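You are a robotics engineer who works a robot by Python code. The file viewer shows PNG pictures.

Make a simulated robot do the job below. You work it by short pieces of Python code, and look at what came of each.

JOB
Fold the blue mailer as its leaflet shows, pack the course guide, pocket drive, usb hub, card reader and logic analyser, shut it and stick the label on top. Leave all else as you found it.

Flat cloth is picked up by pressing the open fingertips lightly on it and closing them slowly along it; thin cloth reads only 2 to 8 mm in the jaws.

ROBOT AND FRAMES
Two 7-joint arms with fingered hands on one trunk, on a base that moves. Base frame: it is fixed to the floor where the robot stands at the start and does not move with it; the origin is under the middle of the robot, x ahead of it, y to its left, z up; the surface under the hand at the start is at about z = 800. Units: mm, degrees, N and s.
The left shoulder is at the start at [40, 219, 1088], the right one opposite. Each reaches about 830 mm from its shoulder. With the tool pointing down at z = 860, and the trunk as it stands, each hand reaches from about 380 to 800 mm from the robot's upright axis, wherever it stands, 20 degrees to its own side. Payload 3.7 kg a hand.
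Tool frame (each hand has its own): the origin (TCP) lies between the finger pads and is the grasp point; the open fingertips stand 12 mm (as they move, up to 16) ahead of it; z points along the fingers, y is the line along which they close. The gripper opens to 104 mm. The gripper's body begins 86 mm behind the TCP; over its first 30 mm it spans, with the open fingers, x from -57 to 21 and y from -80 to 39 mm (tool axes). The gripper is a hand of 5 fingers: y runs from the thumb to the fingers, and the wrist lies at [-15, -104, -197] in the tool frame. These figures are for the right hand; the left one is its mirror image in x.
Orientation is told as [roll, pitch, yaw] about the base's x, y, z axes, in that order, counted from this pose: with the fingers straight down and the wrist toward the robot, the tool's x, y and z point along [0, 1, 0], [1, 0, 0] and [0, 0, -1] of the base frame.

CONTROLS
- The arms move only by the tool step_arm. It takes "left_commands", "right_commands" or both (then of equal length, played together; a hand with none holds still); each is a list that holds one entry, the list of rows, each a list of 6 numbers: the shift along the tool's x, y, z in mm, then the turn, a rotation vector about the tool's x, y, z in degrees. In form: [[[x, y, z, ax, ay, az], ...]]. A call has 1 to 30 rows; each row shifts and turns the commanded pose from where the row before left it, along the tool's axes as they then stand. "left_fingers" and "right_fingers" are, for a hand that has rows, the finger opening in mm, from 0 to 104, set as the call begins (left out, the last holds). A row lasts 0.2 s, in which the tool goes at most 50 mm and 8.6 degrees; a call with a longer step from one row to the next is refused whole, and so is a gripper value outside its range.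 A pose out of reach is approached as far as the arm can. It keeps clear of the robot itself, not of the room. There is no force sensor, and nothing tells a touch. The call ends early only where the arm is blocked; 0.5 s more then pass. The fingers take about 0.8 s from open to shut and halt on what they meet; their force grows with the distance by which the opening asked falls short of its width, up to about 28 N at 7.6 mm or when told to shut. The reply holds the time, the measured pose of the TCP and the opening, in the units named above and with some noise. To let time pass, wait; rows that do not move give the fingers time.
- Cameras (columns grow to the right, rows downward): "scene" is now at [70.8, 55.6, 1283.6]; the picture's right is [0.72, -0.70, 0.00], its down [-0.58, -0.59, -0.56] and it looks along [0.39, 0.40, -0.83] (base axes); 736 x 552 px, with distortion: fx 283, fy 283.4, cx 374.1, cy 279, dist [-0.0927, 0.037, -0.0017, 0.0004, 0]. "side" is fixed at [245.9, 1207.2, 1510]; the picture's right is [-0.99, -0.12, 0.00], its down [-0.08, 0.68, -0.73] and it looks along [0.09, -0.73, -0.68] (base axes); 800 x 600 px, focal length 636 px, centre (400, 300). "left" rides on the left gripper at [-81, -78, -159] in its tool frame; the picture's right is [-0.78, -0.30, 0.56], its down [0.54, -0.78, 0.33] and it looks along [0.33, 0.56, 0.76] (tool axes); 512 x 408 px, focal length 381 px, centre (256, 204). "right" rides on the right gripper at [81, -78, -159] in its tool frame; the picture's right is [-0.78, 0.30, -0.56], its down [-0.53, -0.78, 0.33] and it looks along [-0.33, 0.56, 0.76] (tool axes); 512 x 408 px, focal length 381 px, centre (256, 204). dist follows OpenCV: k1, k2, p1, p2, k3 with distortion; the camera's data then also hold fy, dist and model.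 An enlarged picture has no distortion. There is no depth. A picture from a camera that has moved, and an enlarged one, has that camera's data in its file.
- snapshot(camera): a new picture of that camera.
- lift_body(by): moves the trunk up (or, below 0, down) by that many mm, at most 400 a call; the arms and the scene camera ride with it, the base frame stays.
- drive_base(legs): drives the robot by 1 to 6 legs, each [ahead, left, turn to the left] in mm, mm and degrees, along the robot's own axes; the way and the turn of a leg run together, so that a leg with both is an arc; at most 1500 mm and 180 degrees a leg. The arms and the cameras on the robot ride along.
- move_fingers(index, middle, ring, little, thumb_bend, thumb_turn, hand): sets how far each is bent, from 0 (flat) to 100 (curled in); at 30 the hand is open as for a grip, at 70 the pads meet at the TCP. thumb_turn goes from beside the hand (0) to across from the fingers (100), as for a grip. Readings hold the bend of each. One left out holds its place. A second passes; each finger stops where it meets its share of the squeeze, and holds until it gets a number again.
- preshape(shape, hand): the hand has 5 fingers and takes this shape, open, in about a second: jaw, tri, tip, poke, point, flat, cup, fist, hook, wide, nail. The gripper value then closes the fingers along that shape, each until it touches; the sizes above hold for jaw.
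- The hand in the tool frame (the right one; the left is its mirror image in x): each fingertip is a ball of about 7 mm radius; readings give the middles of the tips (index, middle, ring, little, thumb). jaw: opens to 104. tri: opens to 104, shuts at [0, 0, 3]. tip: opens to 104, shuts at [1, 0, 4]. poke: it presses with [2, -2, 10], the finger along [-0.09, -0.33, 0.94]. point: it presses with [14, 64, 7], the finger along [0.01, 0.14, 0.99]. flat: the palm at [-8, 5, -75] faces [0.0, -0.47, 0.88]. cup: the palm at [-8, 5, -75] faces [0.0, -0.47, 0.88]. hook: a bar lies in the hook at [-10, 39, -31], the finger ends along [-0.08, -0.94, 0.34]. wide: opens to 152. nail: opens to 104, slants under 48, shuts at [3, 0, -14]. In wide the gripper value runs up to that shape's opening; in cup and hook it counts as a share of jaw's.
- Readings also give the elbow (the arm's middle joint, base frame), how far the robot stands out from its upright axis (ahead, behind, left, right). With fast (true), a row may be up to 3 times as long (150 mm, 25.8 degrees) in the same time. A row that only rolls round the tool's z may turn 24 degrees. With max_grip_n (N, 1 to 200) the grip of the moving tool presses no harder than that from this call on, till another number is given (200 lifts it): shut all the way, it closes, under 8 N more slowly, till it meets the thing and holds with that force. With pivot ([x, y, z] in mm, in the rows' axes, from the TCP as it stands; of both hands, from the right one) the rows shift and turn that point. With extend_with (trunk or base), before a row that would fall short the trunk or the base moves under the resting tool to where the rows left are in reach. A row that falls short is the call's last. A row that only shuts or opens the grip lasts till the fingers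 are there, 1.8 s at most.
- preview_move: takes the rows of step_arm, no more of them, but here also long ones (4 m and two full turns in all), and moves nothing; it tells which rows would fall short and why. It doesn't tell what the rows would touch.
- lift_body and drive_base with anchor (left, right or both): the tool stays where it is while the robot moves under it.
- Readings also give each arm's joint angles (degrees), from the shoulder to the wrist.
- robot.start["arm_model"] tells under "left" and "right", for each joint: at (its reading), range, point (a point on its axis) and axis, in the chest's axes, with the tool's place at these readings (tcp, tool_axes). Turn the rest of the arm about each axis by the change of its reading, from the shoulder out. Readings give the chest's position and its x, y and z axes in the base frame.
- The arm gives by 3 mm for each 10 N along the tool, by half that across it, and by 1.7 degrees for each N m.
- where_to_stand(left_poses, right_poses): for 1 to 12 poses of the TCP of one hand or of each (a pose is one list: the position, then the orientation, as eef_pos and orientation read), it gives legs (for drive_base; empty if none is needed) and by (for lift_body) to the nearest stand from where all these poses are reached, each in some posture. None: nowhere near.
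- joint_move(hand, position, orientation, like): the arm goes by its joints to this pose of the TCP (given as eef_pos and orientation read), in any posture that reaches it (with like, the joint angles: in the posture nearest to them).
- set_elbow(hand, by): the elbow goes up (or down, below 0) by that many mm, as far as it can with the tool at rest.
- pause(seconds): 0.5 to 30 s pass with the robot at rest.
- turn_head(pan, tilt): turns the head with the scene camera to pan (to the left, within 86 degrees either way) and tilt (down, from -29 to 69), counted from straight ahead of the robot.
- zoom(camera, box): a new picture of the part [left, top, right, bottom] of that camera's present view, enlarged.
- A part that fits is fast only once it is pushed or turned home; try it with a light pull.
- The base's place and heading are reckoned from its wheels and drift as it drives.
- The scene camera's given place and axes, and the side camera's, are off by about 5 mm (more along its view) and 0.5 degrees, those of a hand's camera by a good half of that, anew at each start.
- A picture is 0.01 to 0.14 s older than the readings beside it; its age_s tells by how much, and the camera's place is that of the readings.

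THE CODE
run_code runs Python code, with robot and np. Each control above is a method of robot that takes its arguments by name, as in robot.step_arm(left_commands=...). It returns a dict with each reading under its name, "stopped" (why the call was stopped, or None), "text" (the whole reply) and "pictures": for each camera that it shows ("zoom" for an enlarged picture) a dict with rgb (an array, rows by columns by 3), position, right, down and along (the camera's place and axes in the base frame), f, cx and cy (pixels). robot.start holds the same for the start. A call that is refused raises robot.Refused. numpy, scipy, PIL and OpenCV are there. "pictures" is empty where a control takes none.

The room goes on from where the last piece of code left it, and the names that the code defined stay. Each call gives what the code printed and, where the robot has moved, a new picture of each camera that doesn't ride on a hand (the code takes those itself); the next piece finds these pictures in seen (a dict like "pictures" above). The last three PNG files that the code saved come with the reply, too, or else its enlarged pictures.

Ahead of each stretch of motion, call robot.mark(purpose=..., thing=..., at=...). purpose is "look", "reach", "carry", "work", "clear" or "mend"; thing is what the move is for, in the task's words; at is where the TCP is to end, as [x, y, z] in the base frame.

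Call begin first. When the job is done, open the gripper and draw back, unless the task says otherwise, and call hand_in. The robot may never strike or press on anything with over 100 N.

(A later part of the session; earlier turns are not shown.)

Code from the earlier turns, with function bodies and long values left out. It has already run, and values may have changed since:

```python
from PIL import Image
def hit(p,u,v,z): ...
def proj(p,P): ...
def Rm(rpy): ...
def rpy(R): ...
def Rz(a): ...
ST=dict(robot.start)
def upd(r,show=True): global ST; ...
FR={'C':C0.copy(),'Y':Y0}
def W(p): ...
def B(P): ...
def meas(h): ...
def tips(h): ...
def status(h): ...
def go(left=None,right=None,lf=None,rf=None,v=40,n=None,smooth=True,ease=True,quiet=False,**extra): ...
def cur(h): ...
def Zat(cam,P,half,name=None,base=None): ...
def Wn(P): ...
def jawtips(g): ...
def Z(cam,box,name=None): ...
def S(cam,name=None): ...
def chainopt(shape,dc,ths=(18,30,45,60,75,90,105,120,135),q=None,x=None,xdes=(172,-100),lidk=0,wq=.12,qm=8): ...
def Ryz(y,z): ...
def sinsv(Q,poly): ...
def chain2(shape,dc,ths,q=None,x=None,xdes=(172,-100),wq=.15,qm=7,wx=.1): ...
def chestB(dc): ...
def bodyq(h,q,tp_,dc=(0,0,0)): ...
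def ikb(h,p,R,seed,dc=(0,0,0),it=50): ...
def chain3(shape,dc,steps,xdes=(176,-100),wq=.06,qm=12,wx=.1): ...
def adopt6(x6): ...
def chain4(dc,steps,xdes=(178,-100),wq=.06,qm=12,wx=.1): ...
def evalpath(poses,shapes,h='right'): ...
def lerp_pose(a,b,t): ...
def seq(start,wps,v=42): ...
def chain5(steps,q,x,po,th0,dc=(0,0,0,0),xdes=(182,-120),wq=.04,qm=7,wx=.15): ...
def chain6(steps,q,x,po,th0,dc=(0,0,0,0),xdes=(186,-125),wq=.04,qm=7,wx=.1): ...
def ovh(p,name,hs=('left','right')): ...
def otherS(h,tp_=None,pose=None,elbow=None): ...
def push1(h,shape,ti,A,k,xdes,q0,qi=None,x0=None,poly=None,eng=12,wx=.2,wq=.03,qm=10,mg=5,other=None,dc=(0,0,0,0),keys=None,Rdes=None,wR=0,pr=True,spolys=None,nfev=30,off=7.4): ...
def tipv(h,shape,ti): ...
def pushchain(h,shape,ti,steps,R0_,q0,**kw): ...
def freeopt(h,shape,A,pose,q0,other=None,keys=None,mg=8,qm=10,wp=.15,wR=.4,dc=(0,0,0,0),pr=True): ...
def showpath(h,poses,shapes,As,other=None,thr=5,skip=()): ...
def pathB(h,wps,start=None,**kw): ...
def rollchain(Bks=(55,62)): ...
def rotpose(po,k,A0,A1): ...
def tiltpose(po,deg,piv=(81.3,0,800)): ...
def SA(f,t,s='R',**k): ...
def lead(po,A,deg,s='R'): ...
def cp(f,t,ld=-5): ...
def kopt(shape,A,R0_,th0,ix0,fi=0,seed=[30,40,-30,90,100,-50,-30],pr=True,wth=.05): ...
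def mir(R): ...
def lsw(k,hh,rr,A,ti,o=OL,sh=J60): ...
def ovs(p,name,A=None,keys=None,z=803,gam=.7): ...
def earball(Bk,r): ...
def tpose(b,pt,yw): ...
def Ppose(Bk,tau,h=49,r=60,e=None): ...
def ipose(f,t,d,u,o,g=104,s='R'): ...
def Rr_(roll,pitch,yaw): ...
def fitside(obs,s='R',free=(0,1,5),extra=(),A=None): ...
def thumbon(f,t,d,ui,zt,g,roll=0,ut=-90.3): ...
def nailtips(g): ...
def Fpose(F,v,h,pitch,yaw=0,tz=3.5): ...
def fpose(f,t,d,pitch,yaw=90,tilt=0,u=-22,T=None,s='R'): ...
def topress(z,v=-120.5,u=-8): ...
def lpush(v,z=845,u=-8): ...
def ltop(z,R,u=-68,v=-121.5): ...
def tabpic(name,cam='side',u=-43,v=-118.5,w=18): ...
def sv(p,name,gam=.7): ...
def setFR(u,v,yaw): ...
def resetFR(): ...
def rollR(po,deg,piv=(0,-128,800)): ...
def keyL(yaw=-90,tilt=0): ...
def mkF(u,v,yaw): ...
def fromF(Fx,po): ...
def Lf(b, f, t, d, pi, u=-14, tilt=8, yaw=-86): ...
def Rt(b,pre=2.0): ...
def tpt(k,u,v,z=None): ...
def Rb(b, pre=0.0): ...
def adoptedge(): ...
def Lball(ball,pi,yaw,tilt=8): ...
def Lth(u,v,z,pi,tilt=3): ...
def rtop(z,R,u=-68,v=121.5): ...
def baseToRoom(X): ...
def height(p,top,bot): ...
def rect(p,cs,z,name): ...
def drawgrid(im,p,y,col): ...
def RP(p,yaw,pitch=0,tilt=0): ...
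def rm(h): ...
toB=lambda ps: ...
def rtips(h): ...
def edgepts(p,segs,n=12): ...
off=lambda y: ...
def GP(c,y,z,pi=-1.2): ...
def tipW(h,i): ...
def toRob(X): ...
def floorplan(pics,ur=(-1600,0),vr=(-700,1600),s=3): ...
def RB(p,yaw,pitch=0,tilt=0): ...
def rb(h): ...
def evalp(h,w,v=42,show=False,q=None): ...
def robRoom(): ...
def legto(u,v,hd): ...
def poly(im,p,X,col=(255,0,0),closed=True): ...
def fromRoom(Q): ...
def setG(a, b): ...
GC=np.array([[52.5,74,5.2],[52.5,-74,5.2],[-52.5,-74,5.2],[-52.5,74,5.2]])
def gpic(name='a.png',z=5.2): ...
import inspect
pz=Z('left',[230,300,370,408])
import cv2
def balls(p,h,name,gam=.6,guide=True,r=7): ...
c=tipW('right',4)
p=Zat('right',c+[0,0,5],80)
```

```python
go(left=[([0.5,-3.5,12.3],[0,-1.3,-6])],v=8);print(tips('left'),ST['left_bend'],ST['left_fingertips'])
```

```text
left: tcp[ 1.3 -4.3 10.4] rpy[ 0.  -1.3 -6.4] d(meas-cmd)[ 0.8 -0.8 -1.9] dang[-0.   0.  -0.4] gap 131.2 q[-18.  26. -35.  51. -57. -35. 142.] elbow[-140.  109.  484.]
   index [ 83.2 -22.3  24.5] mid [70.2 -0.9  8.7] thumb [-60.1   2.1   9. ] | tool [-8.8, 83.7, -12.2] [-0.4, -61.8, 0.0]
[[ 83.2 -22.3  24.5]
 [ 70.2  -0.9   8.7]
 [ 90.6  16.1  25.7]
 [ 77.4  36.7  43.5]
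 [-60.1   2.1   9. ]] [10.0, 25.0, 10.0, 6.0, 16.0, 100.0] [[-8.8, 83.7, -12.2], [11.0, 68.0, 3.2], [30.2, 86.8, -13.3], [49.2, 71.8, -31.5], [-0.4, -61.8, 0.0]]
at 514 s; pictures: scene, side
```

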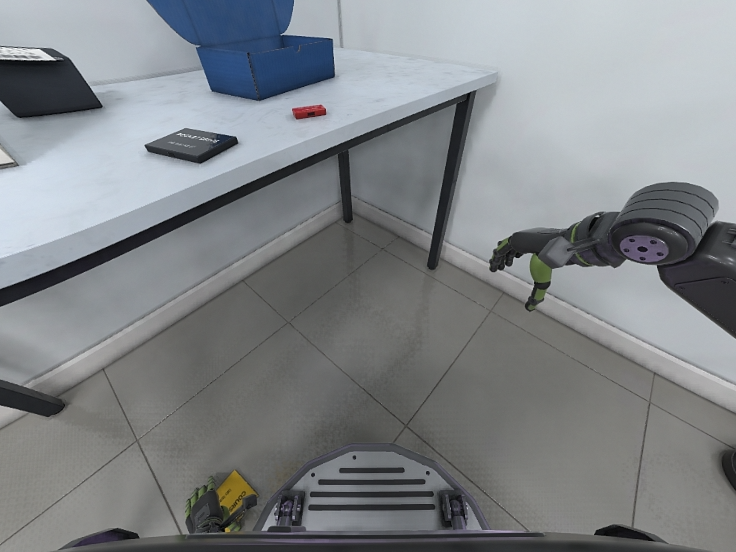

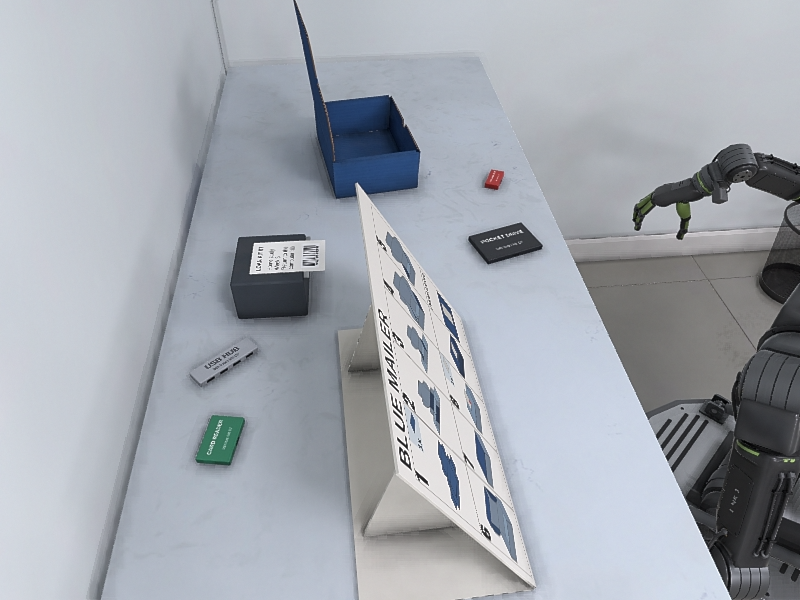

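```python
go(left=[([0.5,-3.5,11.0],[0,-2.4,-6])],v=8);print(tips('left'),ST['left_bend'],ST['left_fingertips'])
p=Z('left',[150,130,450,408]);balls(p,'left','b.png')
```

```text
left: tcp[ 1.7 -5.7 10.1] rpy[-0.2 -2.3 -6.4] d(meas-cmd)[ 1.2 -2.2 -0.9] dang[-0.2  0.1 -0.4] gap 131.3 q[-18.  26. -35.  50. -60. -36. 145.] elbow[-143.  106.  482.]
   index [ 83.4 -23.6  25.7] mid [70.6 -2.3  9.6] thumb [-59.2   0.5   6.6] | tool [-8.8, 83.7, -12.2] [-0.6, -61.3, 1.0]
[[ 83.4 -23.6  25.7]
 [ 70.6  -2.3   9.6]
 [ 90.7  14.8  26.8]
 [ 77.2  35.5  44.3]
 [-59.2   0.5   6.6]] [10.0, 25.0, 10.0, 6.0, 22.0, 99.0] [[-8.8, 83.7, -12.2], [11.0, 68.0, 3.2], [30.2, 86.8, -13.3], [49.2, 71.8, -31.5], [-0.6, -61.3, 1.0]]
at 515 s; pictures: scene, side, b.png
```

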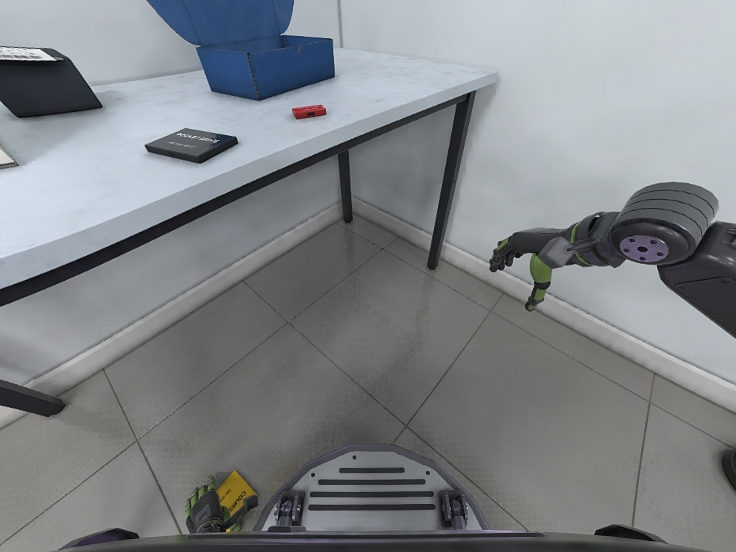

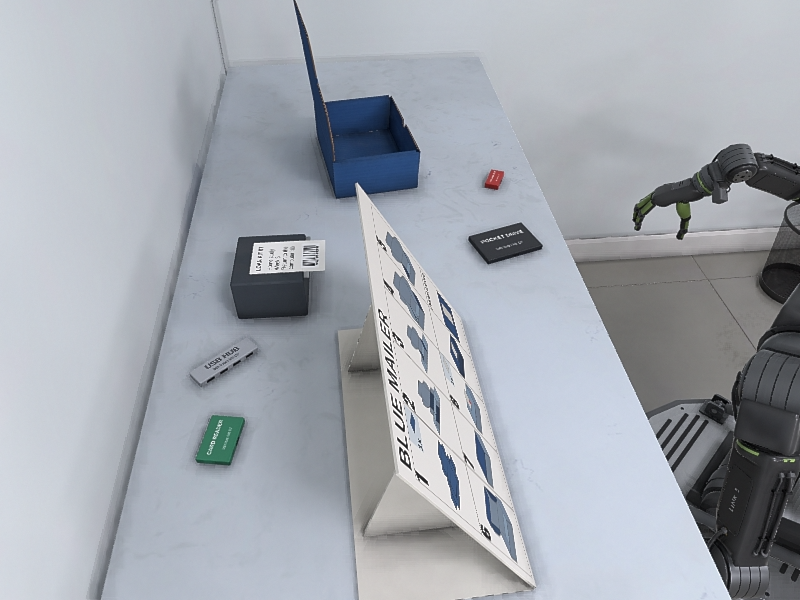

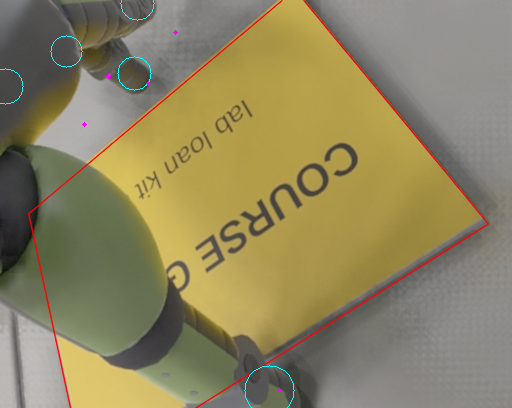

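```python
go(left=[([0.5,-3.5,10.3],[0,-1.8,-6])],v=8,quiet=True,check=False);print(tips('left')[[1,4]],ST['left_bend'],np.array(ST['left_fingertips'])[[1,4]])
r=upd(robot.move_fingers(hand='left',middle=50));status('left');print(tips('left')[[1,4]],ST['left_bend'],np.array(ST['left_fingertips'])[[1,4]])
p=Z('left',[150,130,450,408]);balls(p,'left','b.png')
```

```text
[[ 70.7  -1.    7. ]
 [-60.3  -5.2   5.3]] [10.0, 25.0, 10.0, 6.0, 16.0, 97.0] [[ 11.   68.    3.2]
 [ -7.5 -61.8   1.6]]
left: tcp[ 3.8 -4.7 10.3] rpy[-0.1 -2.2 -6.2] d(meas-cmd)[ 3.3 -1.2  0. ] dang[-0.1 -0.4 -0.2] gap 131.6 q[-18.  26. -35.  50. -59. -35. 144.] elbow[-140.  109.  482.]
   index [ 85.6 -22.3  25.7] mid [58.9  1.   7.5] thumb [-58.1  -3.6   6.6] | tool [-8.8, 83.7, -12.2] [-5.6, -61.8, 1.3]
[[ 58.9   1.    7.5]
 [-58.1  -3.6   6.6]] [10.0, 34.0, 10.0, 6.0, 25.0, 94.0] [[ 11.6  54.    4.9]
 [ -5.6 -61.8   1.3]]
at 517 s; pictures: scene, side, b.png
```

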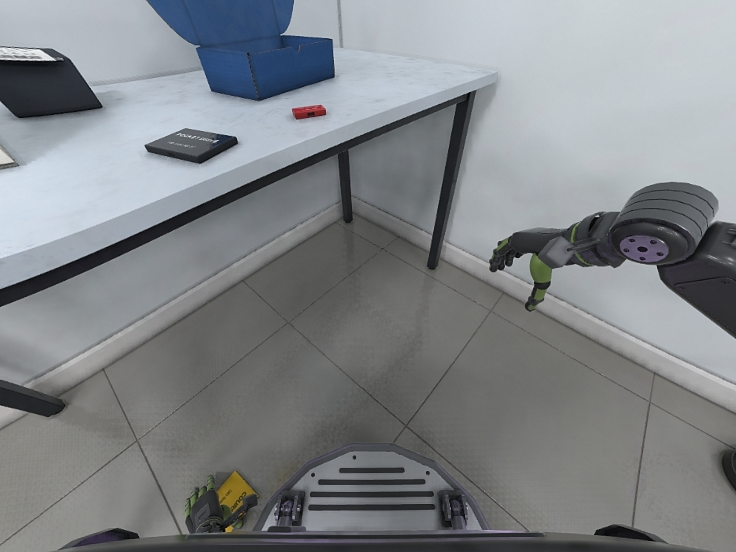

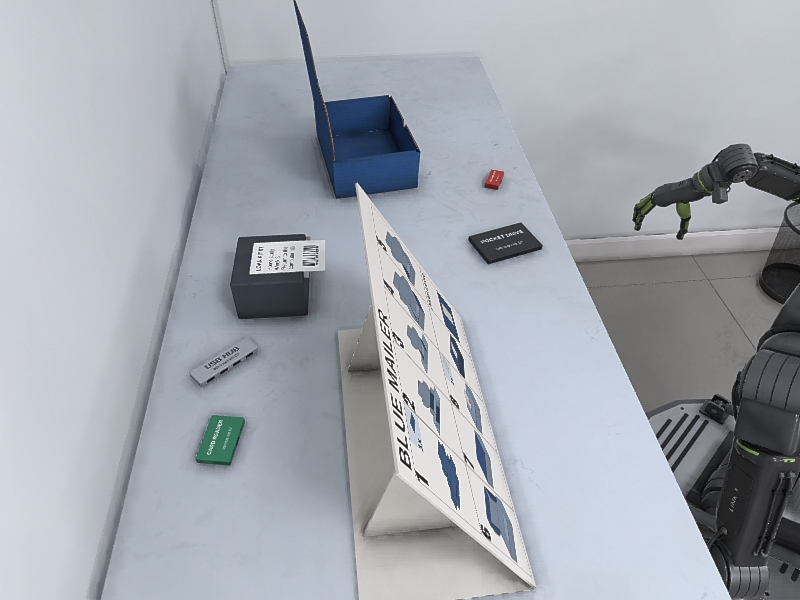

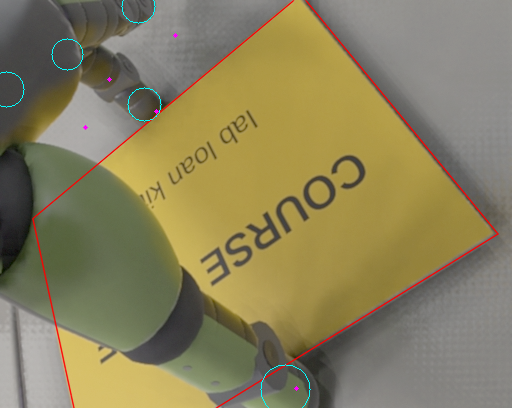

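```python
go(left=[([2,-3.5,17],[0,-2.4,-6])],n=5,quiet=True,check=False);status('left');print(tips('left')[[1,4]],ST['left_bend'],np.array(ST['left_fingertips'])[[1,4]])
p=Z('left',[150,110,500,408]);balls(p,'left','b.png')
p=Zat('scene',W([0,0,5]),40);balls(p,'left','a.png')
```

```text
left: tcp[ 1.9 -4.2 15.2] rpy[ 0.1 -2.5 -6.2] d(meas-cmd)[-0.1 -0.7 -1.8] dang[ 0.1 -0.1 -0.2] gap 130.8 q[-19.  26. -34.  52. -58. -37. 142.] elbow[-144.  117.  484.]
   index [ 84.3 -22.8  30.6] mid [47.4  2.9 11.8] thumb [-59.5  -0.3  10.8] | tool [-9.7, 84.5, -11.7] [-2.7, -61.6, 1.7]
[[ 47.4   2.9  11.8]
 [-59.5  -0.3  10.8]] [10.0, 40.0, 10.0, 6.0, 26.0, 95.0] [[ 11.9  44.3   5.4]
 [ -2.7 -61.6   1.7]]
at 518 s; pictures: scene, side, b.png, a.png
```

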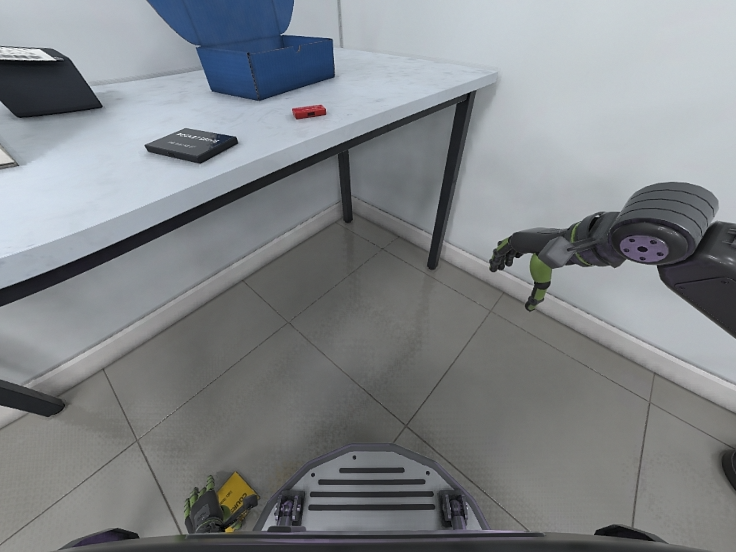

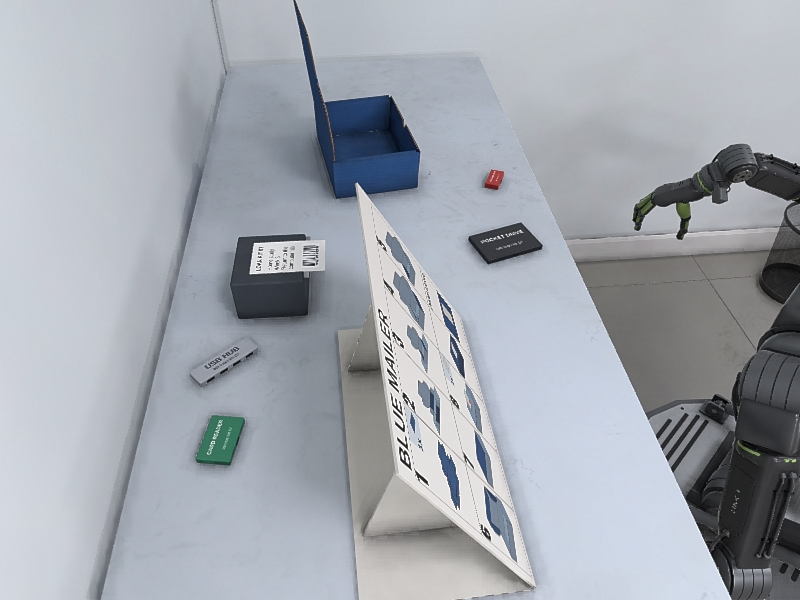

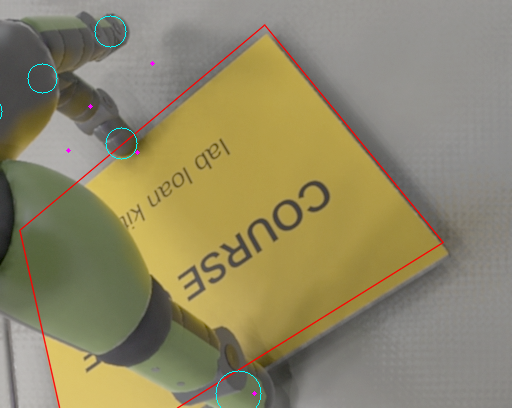

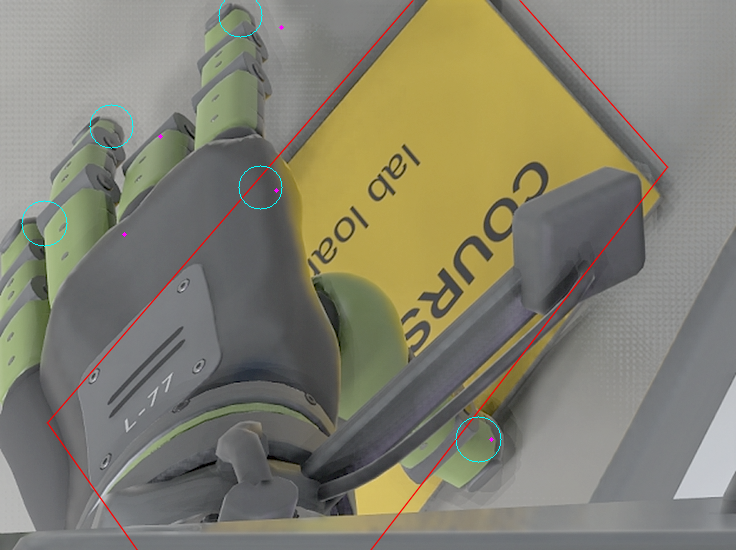

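```python
def gcorn(p,show=None):
    # yellow top face -> points on the plane z=4.8 in the guide frame
    im=np.asarray(p['rgb']).astype(int);m=((im[...,0]-im[...,2]>45)&(im[...,0]>=im[...,1])&(im[...,0]>90)).astype(np.uint8)
    m=cv2.morphologyEx(m,cv2.MORPH_OPEN,np.ones((3,3),np.uint8));cs,_=cv2.findContours(m,cv2.RETR_EXTERNAL,cv2.CHAIN_APPROX_NONE);c=max(cs,key=cv2.contourArea)[:,0]
    return c
def gfit(p,z=4.8):
    c=gcorn(p);Q=np.array([B(hit(p,u,v,z)) for u,v in c]);out={}
    for name,sel,ax in(('far',(abs(Q[:,0]-52)<14)&(Q[:,1]>-62)&(Q[:,1]<-18),0),('near',(abs(Q[:,0]+52)<14)&(Q[:,1]>-62)&(Q[:,1]<-25),0),('right',(abs(Q[:,1]+74)<9)&(abs(Q[:,0])<35),1)):
        q=Q[sel]
        if len(q)>10:
            k=np.polyfit(q[:,1-ax],q[:,ax],1);out[name]=(round(float(k[1]),1),round(float(np.degrees(np.arctan(k[0]))*(1 if ax else -1)),1),round(float(np.std(q[:,ax]-np.polyval(k,q[:,1-ax]))),2))
    return out
p=S('left');print(gfit(p))
```

```text
{'far': (48.4, 0.3, 0.17), 'near': (-52.5, -3.3, 1.07), 'right': (-72.9, 0.3, 0.11)}
at 518 s; pictures: none, as the robot has not moved
```

```python
FR['C']=W([-3.5,0,0])
def tt(): print('t',ST['time_s'],'mid/thumb',tips('left')[[1,4]].tolist() if 0 else np.round(tips('left')[[1,4]],1).tolist(),'span %.1f'%np.linalg.norm(np.diff(tips('left')[[1,4]],axis=0)),ST['left_bend'],np.array(ST['left_fingertips'])[[1,4]].tolist(),'d',np.round(B(meas('left')[0])-cur('left')[0],1),np.round(rpy(Rz(-FR['Y'])@meas('left')[1]),1))
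r=upd(robot.move_fingers(hand='left',middle=26));tt()
go(left=[([1.5,-3.5,16.5],[0,-2.2,-6]),([-0.5,-3.5,14],[0,-2.0,-6]),([-0.5,-3.5,11.3],[0,-2.0,-6])],n=5,quiet=True,check=False,max_grip_n=200);tt()
```

```text
t 519.4 mid/thumb [[70.1, 0.0, 13.8], [-56.0, -1.2, 12.0]] span 126.1 [10.0, 27.0, 10.0, 6.0, 34.0, 97.0] [[11.2, 63.9, 4.1], [-3.8, -61.3, 0.6]] d [-0.2 -0.6 -1.8] [ 0.2 -2.4 -6.3]
t 520.7 mid/thumb [[67.6, -1.7, 9.0], [-60.2, -2.3, 6.9]] span 127.8 [10.0, 26.0, 10.0, 9.0, 34.0, 98.0] [[10.5, 65.7, 2.9], [-3.8, -61.3, 0.6]] d [ 1.6 -1.6 -1.7] [ 0.1 -2.  -6.2]
at 521 s; pictures: scene, side
```

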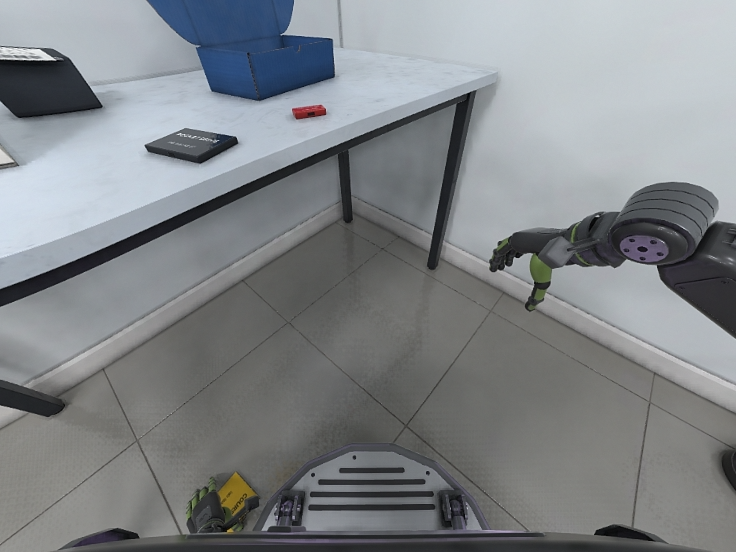

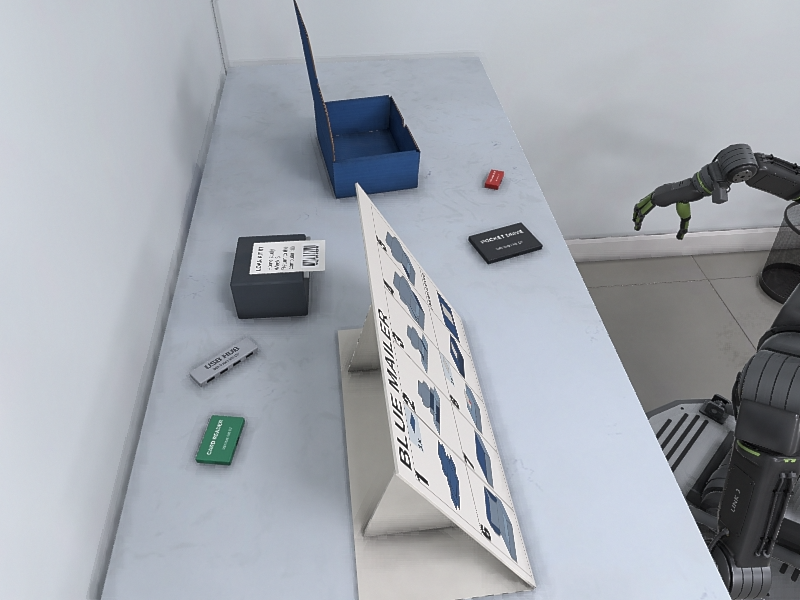

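```python
go(left=[([-0.5,-3.5,9.0],[0,-1.2,-6])],n=2,quiet=True,check=False);tt()
r=upd(robot.pause(seconds=0.5));tt()
```

```text
t 521.3 mid/thumb [[67.0, -1.3, 7.1], [-60.8, -1.9, 6.9]] span 127.8 [10.0, 26.0, 10.0, 9.0, 34.0, 98.0] [[10.5, 65.7, 2.9], [-3.8, -61.3, 0.6]] d [ 1.  -1.2 -0.3] [ 0.  -1.1 -6.2]
t 521.8 mid/thumb [[67.3, -1.0, 6.0], [-60.8, -1.7, 7.2]] span 128.1 [10.0, 26.0, 10.0, 9.0, 34.0, 98.0] [[10.4, 66.0, 4.5], [-3.8, -61.3, 0.6]] d [ 1.  -0.9  0.1] [ 0.2 -1.2 -6.1]
at 522 s; pictures: scene, side
```

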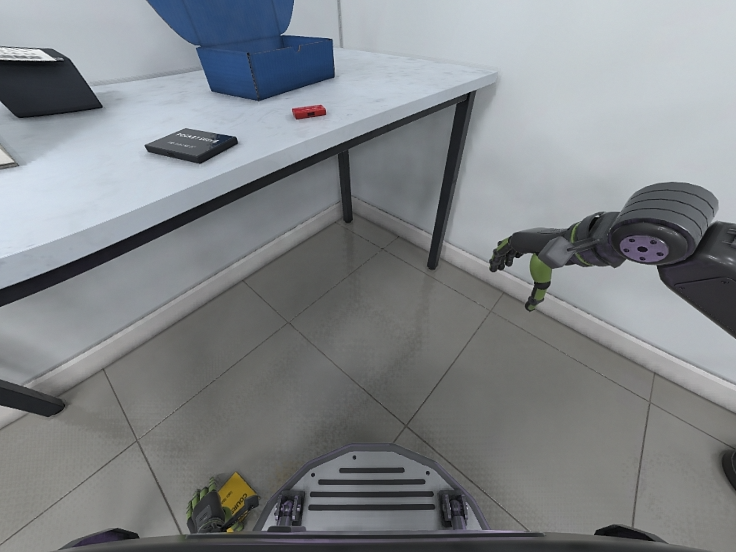

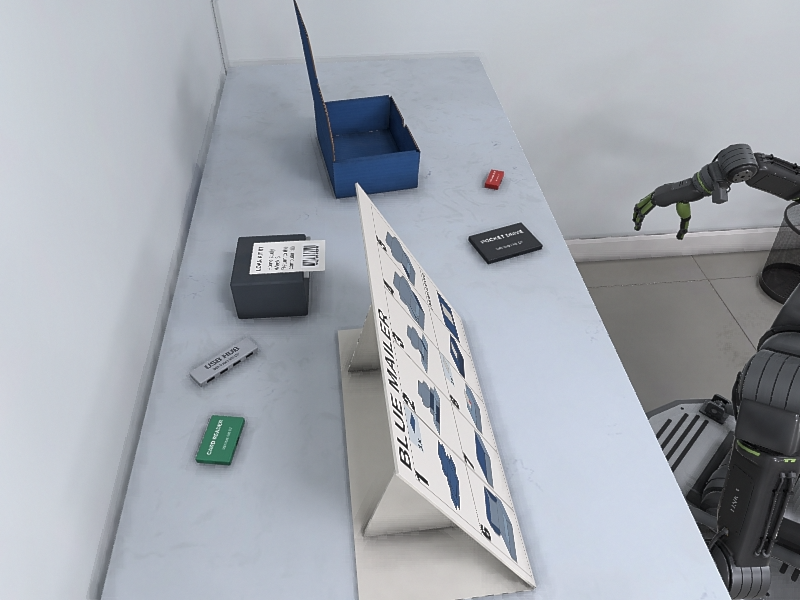

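```python
r=upd(robot.move_fingers(hand='left',middle=48));tt()
p=S('left');print(gfit(p))
p=Z('left',[150,110,500,408]);balls(p,'left','b.png')
```

```text
t 522.6 mid/thumb [[64.9, -0.5, 7.5], [-59.3, -2.0, 7.0]] span 124.2 [10.0, 29.0, 10.0, 9.0, 34.0, 97.0] [[10.7, 61.4, 3.9], [-4.1, -61.9, 0.6]] d [ 3.1 -1.1  0.5] [ 0.2 -1.7 -6.2]
{'far': (51.6, -0.2, 0.19), 'near': (-52.1, -1.1, 0.33), 'right': (-72.0, -0.1, 0.11)}
at 523 s; pictures: scene, side, b.png
```

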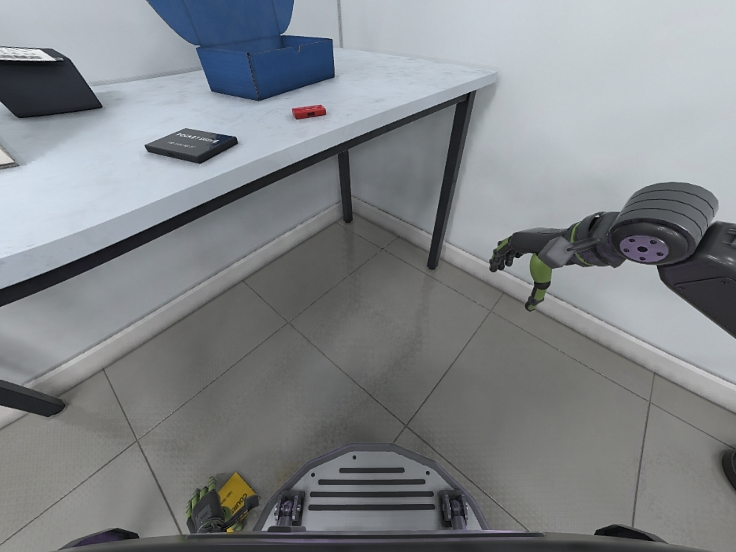

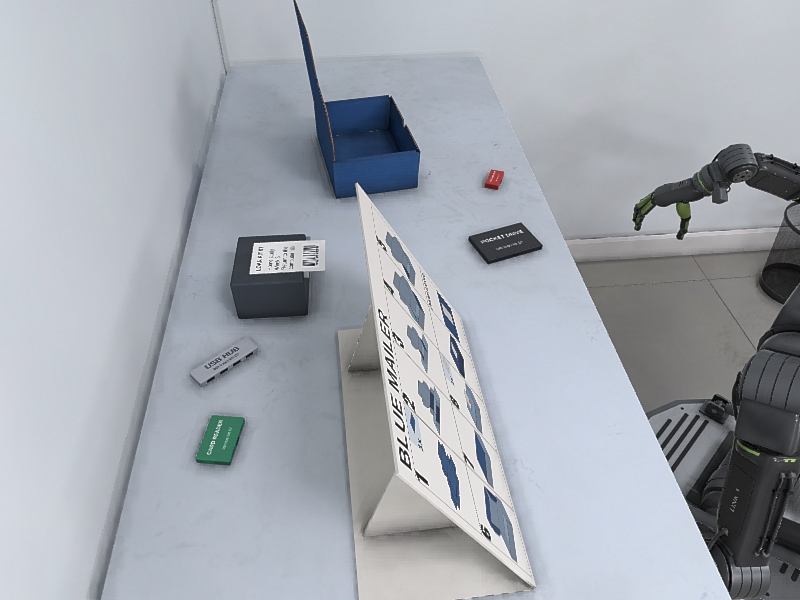

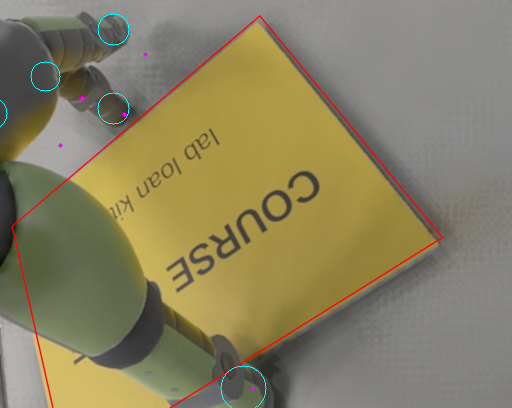

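```python
go(left=[([0.5,-3.5,9.6],[0,-2.2,-6])],n=2,quiet=True,check=False);tt()
r=upd(robot.pause(seconds=0.5));tt()
p=S('left');print(gfit(p))
p=Z('left',[150,110,500,408]);balls(p,'left','b.png')
```

```text
t 523.5 mid/thumb [[62.8, -0.4, 8.2], [-59.4, -2.1, 6.9]] span 122.2 [10.0, 30.0, 10.0, 9.0, 23.0, 95.0] [[10.7, 58.2, 4.5], [-4.1, -63.0, 0.9]] d [ 3.1 -1.3  0.7] [ 0.2 -2.3 -6.2]
t 524.0 mid/thumb [[59.0, 1.3, 8.2], [-59.7, -2.1, 6.8]] span 118.7 [10.0, 33.0, 10.0, 9.0, 23.0, 95.0] [[12.0, 54.6, 4.2], [-4.1, -63.0, 0.9]] d [ 2.8 -1.3  0.6] [ 0.2 -2.3 -6.2]
{'far': (49.9, -0.1, 0.17), 'near': (-51.0, -3.3, 1.01), 'right': (-72.4, -0.0, 0.11)}
at 524 s; pictures: scene, side, b.png
```

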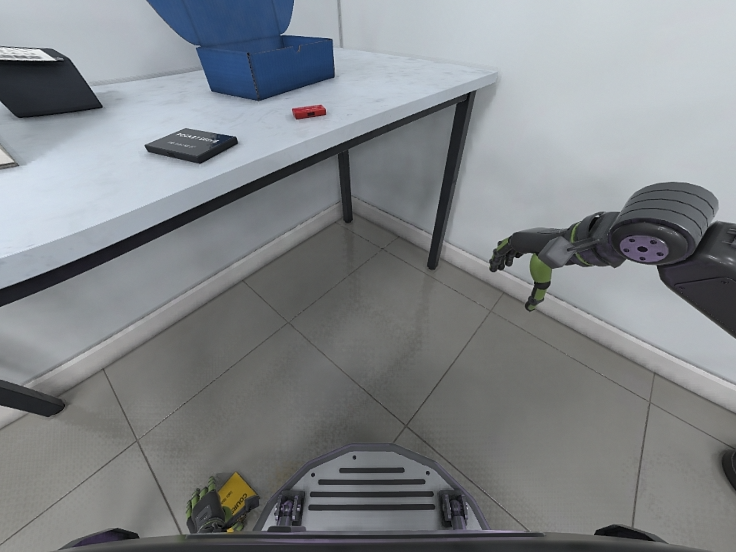

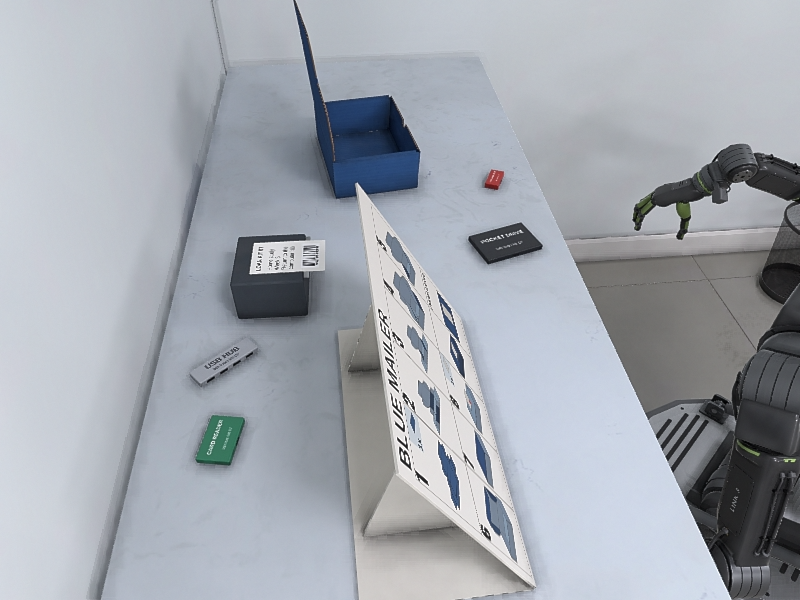

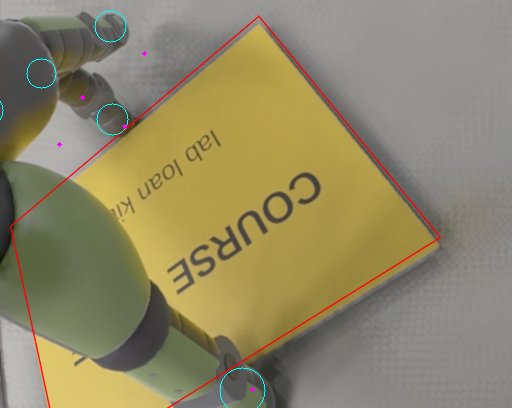

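```python
r=upd(robot.pause(seconds=0.6));tt()
p=S('left');print(gfit(p))
go(left=[([1,-3.5,7.0],[0,-1.2,-6])],n=2,quiet=True,check=False);tt()
r=upd(robot.pause(seconds=0.5));tt()
p=S('left');print(gfit(p))
p=Z('left',[150,110,500,408]);balls(p,'left','b.png')
```

```text
t 524.6 mid/thumb [[59.1, 1.3, 8.2], [-59.6, -2.1, 6.8]] span 118.7 [10.0, 33.0, 10.0, 9.0, 23.0, 96.0] [[12.0, 54.6, 4.2], [-4.1, -63.0, 0.9]] d [ 2.9 -1.3  0.6] [ 0.2 -2.3 -6.2]
{'far': (49.9, -0.1, 0.17), 'near': (-53.5, -0.5, 0.12), 'right': (-72.4, -0.0, 0.11)}
t 525.2 mid/thumb [[59.4, 0.6, 9.1], [-59.7, -3.0, 9.6]] span 119.1 [10.0, 34.0, 10.0, 10.0, 22.0, 96.0] [[12.0, 54.6, 4.2], [-4.3, -63.3, -0.3]] d [ 2.7 -2.   4.4] [ 0.2 -1.9 -6.2]
t 525.7 mid/thumb [[59.4, 0.5, 9.1], [-59.7, -2.9, 9.3]] span 119.1 [10.0, 34.0, 10.0, 10.0, 21.0, 96.0] [[12.0, 54.6, 4.2], [-4.3, -63.3, -0.3]] d [ 2.7 -2.   4.3] [ 0.1 -2.1 -6.3]
{'far': (50.8, -0.2, 0.18), 'near': (-49.8, -4.0, 1.03), 'right': (-71.8, 0.0, 0.11)}
at 526 s; pictures: scene, side, b.png
```

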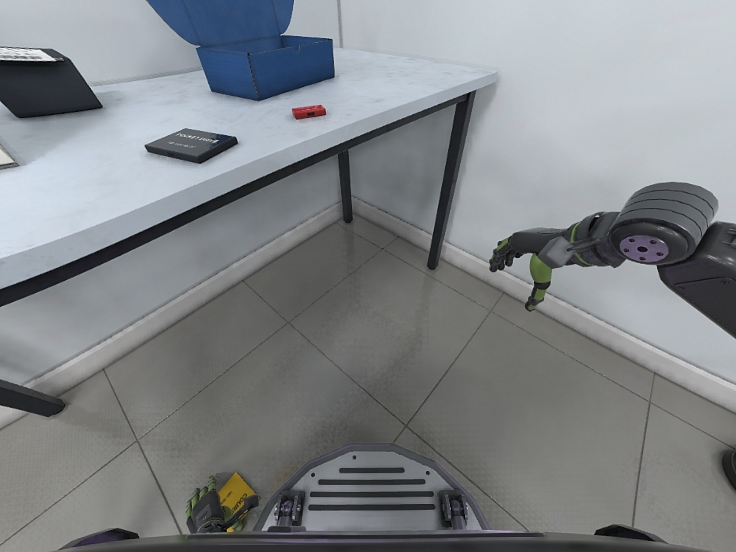

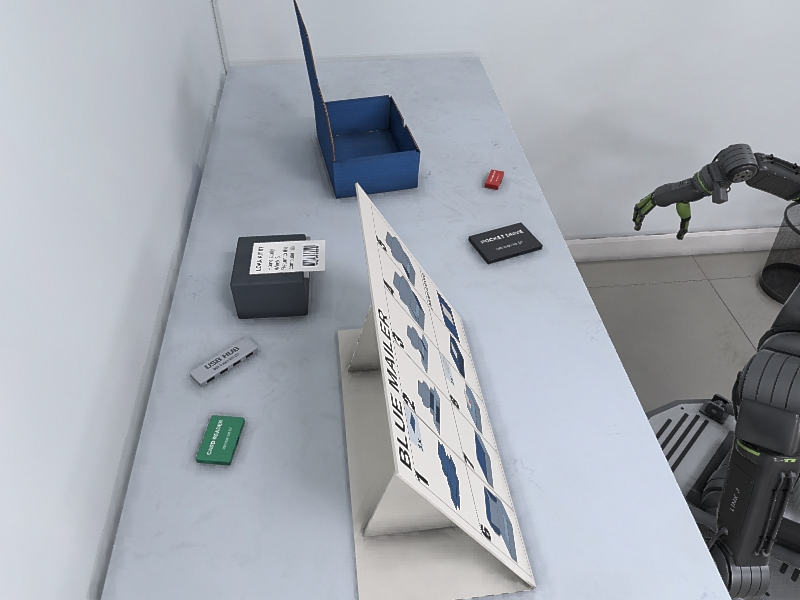

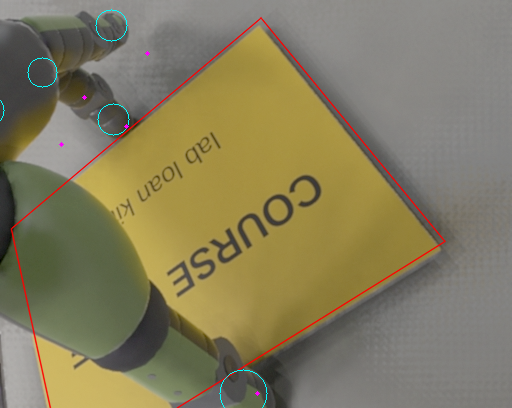

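```python
def pth(p,zt=4.8,xt=-60.8):
    R=Rm([0,p,-6]);t=np.array([-4.,-62.,.9]);o=R@t
    return (np.array([xt-o[0],-3.5,zt-o[2]]),[0,p,-6])
print(pth(-1.2))
go(left=[pth(-3.6)],n=4,quiet=True,check=False);tt()
r=upd(robot.pause(seconds=0.5));tt()
p=S('left');print(gfit(p))
go(left=[pth(-4.8)],n=4,quiet=True,check=False);tt()
p=S('left');print(gfit(p))
p=Z('left',[150,110,500,408]);balls(p,'left','b.png')
```

```text
(array([ 1.2, -3.5,  7. ]), [0, -1.2, -6])
t 526.9 mid/thumb [[54.9, 0.4, 9.2], [-61.3, -1.6, 8.0]] span 116.2 [10.0, 36.0, 10.0, 10.0, 21.0, 96.0] [[10.6, 51.3, 4.8], [-3.8, -63.9, -0.5]] d [ 1.5 -1.2  1.5] [ 0.  -3.2 -6.2]
t 527.4 mid/thumb [[52.6, 1.1, 8.7], [-63.4, -0.8, 7.6]] span 115.9 [10.0, 38.0, 10.0, 10.0, 16.0, 96.0] [[11.0, 49.0, 5.0], [-3.5, -65.9, -0.5]] d [ 1.3 -1.   1.3] [ 0.  -3.3 -6.3]
{'far': (45.0, 0.4, 0.19), 'near': (-51.7, -7.7, 2.23), 'right': (-71.3, 0.4, 0.11)}
t 528.7 mid/thumb [[48.6, 2.2, 10.9], [-65.2, -0.8, 6.3]] span 113.9 [10.0, 41.0, 10.0, 10.0, 18.0, 98.0] [[11.4, 44.9, 3.7], [-3.5, -67.9, -1.0]] d [ 1.6 -0.9  0. ] [ 0.  -4.7 -6.1]
{'far': (47.0, 0.1, 0.17), 'near': (-57.6, -0.1, 0.1), 'right': (-71.3, 0.2, 0.1)}
at 529 s; pictures: scene, side, b.png
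```

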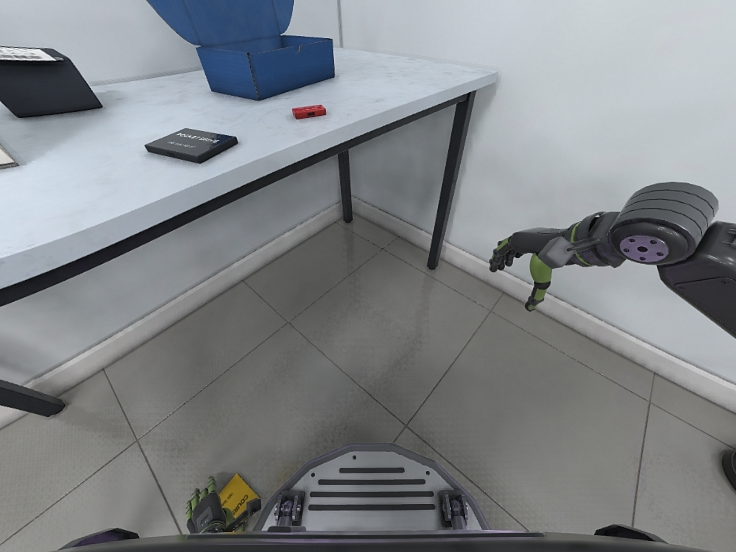

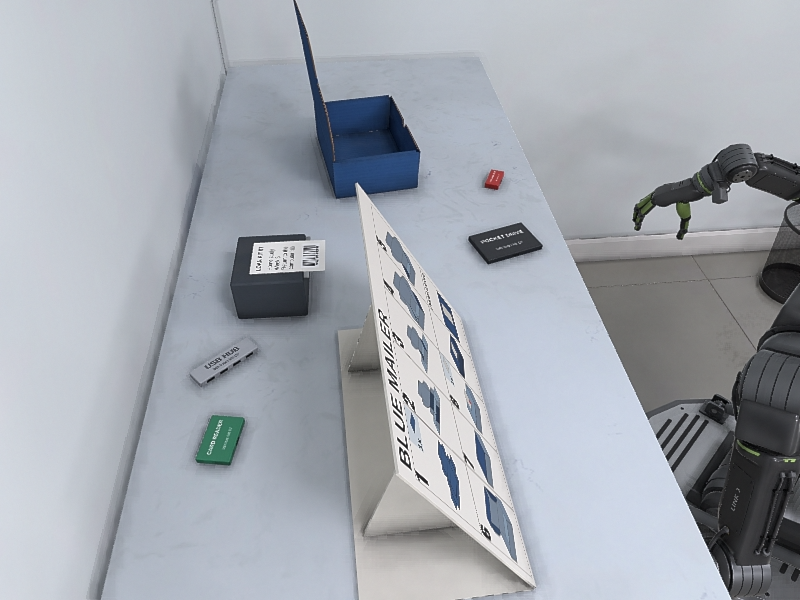

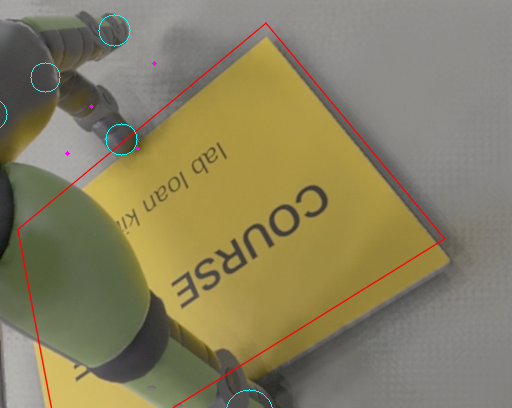

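```python
pc=Z('left',[190,165,290,245]);balls(pc,'left','a.png',guide=False)
pa=Z('left',[300,105,400,185]);sv(pa,'b.png')
p=Zat('scene',W([30,-60,5]),16);sv(p,'c.png')
```

```text
at 529 s; pictures: a.png, b.png, c.png
```

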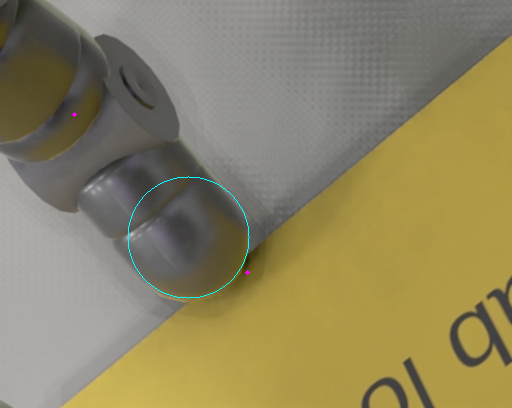

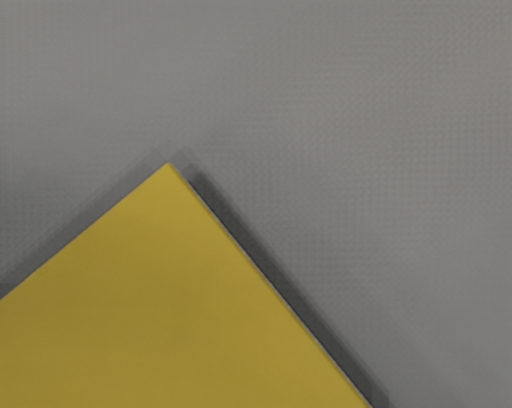

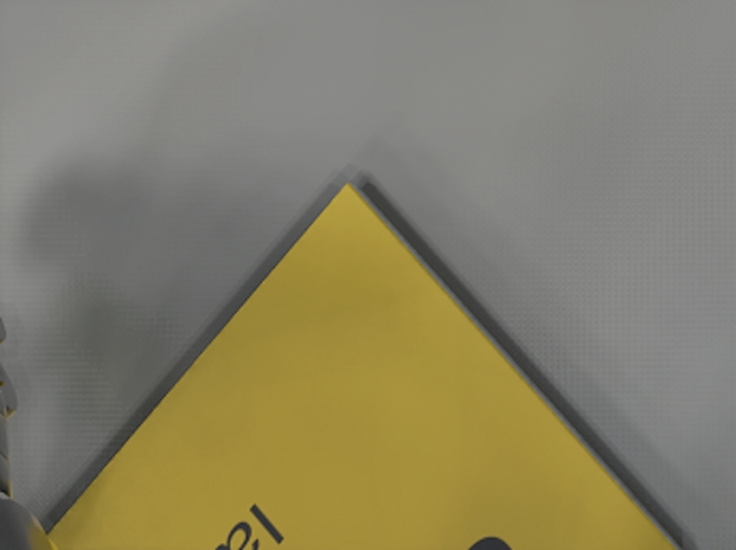

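```python
go(left=[pth(-6.8,zt=5.2)],n=4,quiet=True,check=False);tt()
p=S('left');print(gfit(p))
pc=Z('left',[190,165,290,245]);balls(pc,'left','a.png',guide=False)
p=Z('left',[150,110,500,408]);balls(p,'left','b.png')
```

```text
t 529.8 mid/thumb [[44.0, 2.0, 14.5], [-66.3, -1.1, 7.6]] span 110.6 [10.0, 44.0, 10.0, 10.0, 9.0, 98.0] [[10.7, 41.7, 3.1], [-4.3, -67.7, -2.3]] d [ 0.6 -0.6 -0.5] [ 0.1 -6.4 -6.3]
{'far': (43.0, 0.9, 0.26), 'near': (-44.5, -18.5, 2.34), 'right': (-71.2, 0.3, 0.11)}
at 530 s; pictures: scene, side, a.png, b.png
```

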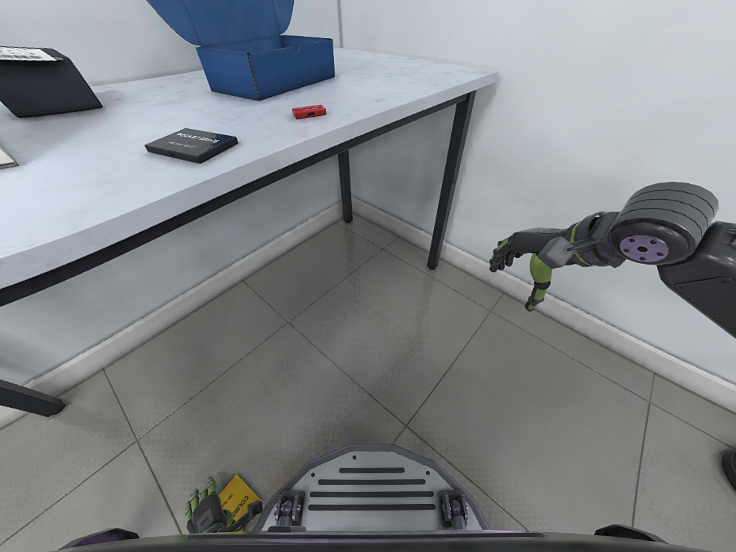

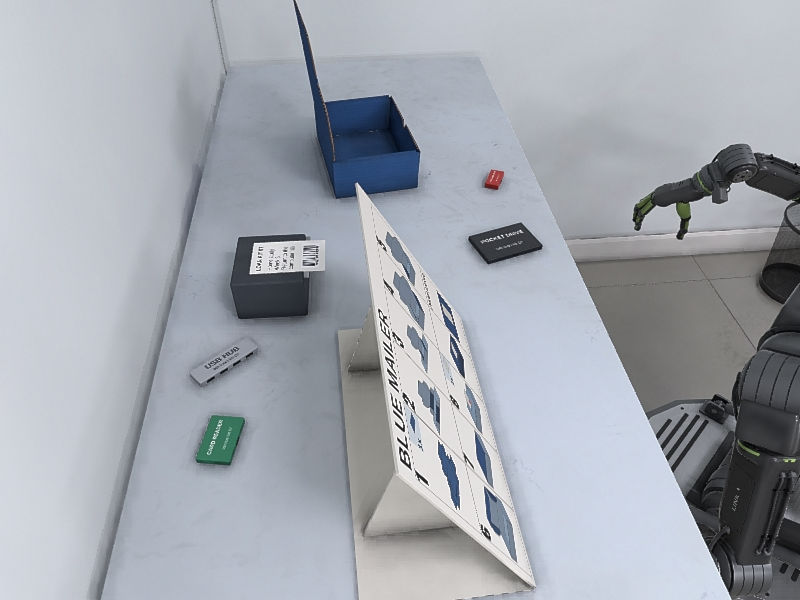

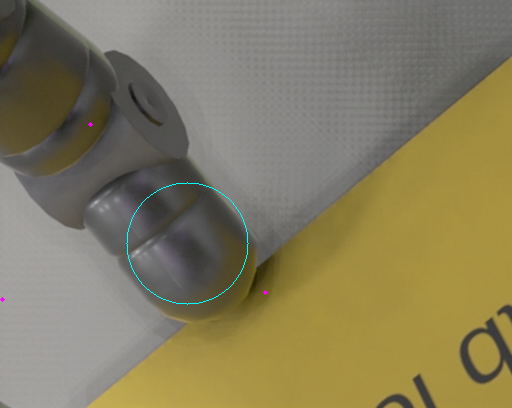

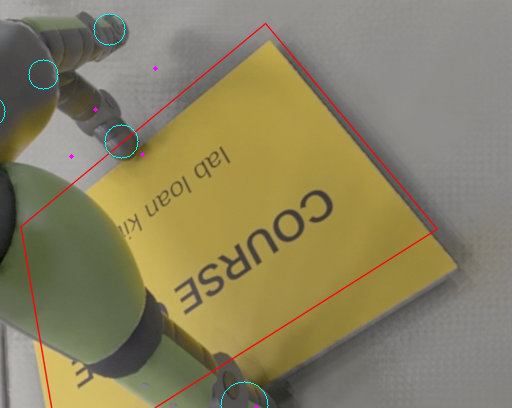

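```python
def gcor(p,z=4.8):
    c=gcorn(p);Q=np.array([B(hit(p,u,v,z)) for u,v in c]);a=Q[np.argmax(Q[:,0]-Q[:,1])];b=Q[np.argmax(-Q[:,0]-Q[:,1])]
    return np.round(a,1),np.round(b,1),round(float(np.linalg.norm(a-b)),1)
p=Z('left',[250,110,512,360]);print(gcor(p))
pb=Z('left',[380,280,512,408]);sv(pb,'a.png')
p=Zat('scene',W([-10,-30,5]),30);sv(p,'c.png')
```

```text
(array([ 44.2, -70.1,   4.8]), array([-63.1, -71.5,   4.8]), 107.4)
at 530 s; pictures: a.png, c.png
```

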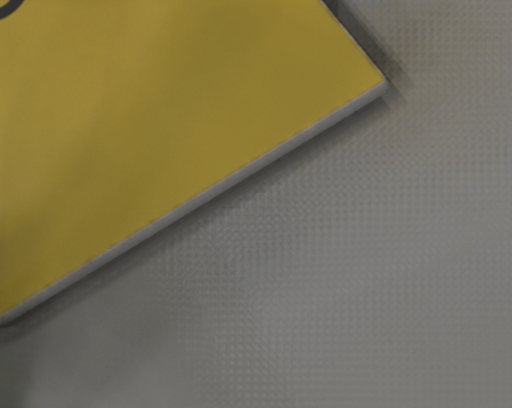

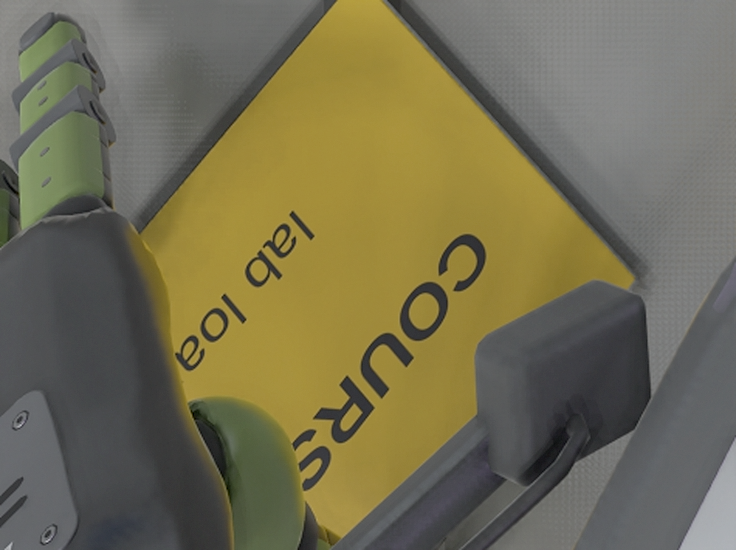

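```python
pb=Z('left',[230,290,380,408]);balls(pb,'left','a.png',guide=False)
p=Zat('scene',tipW('left',4),14);balls(p,'left','c.png',guide=False)
print(ST['left_finger_gap'])
```

```text
137.1
at 530 s; pictures: a.png, c.png
```

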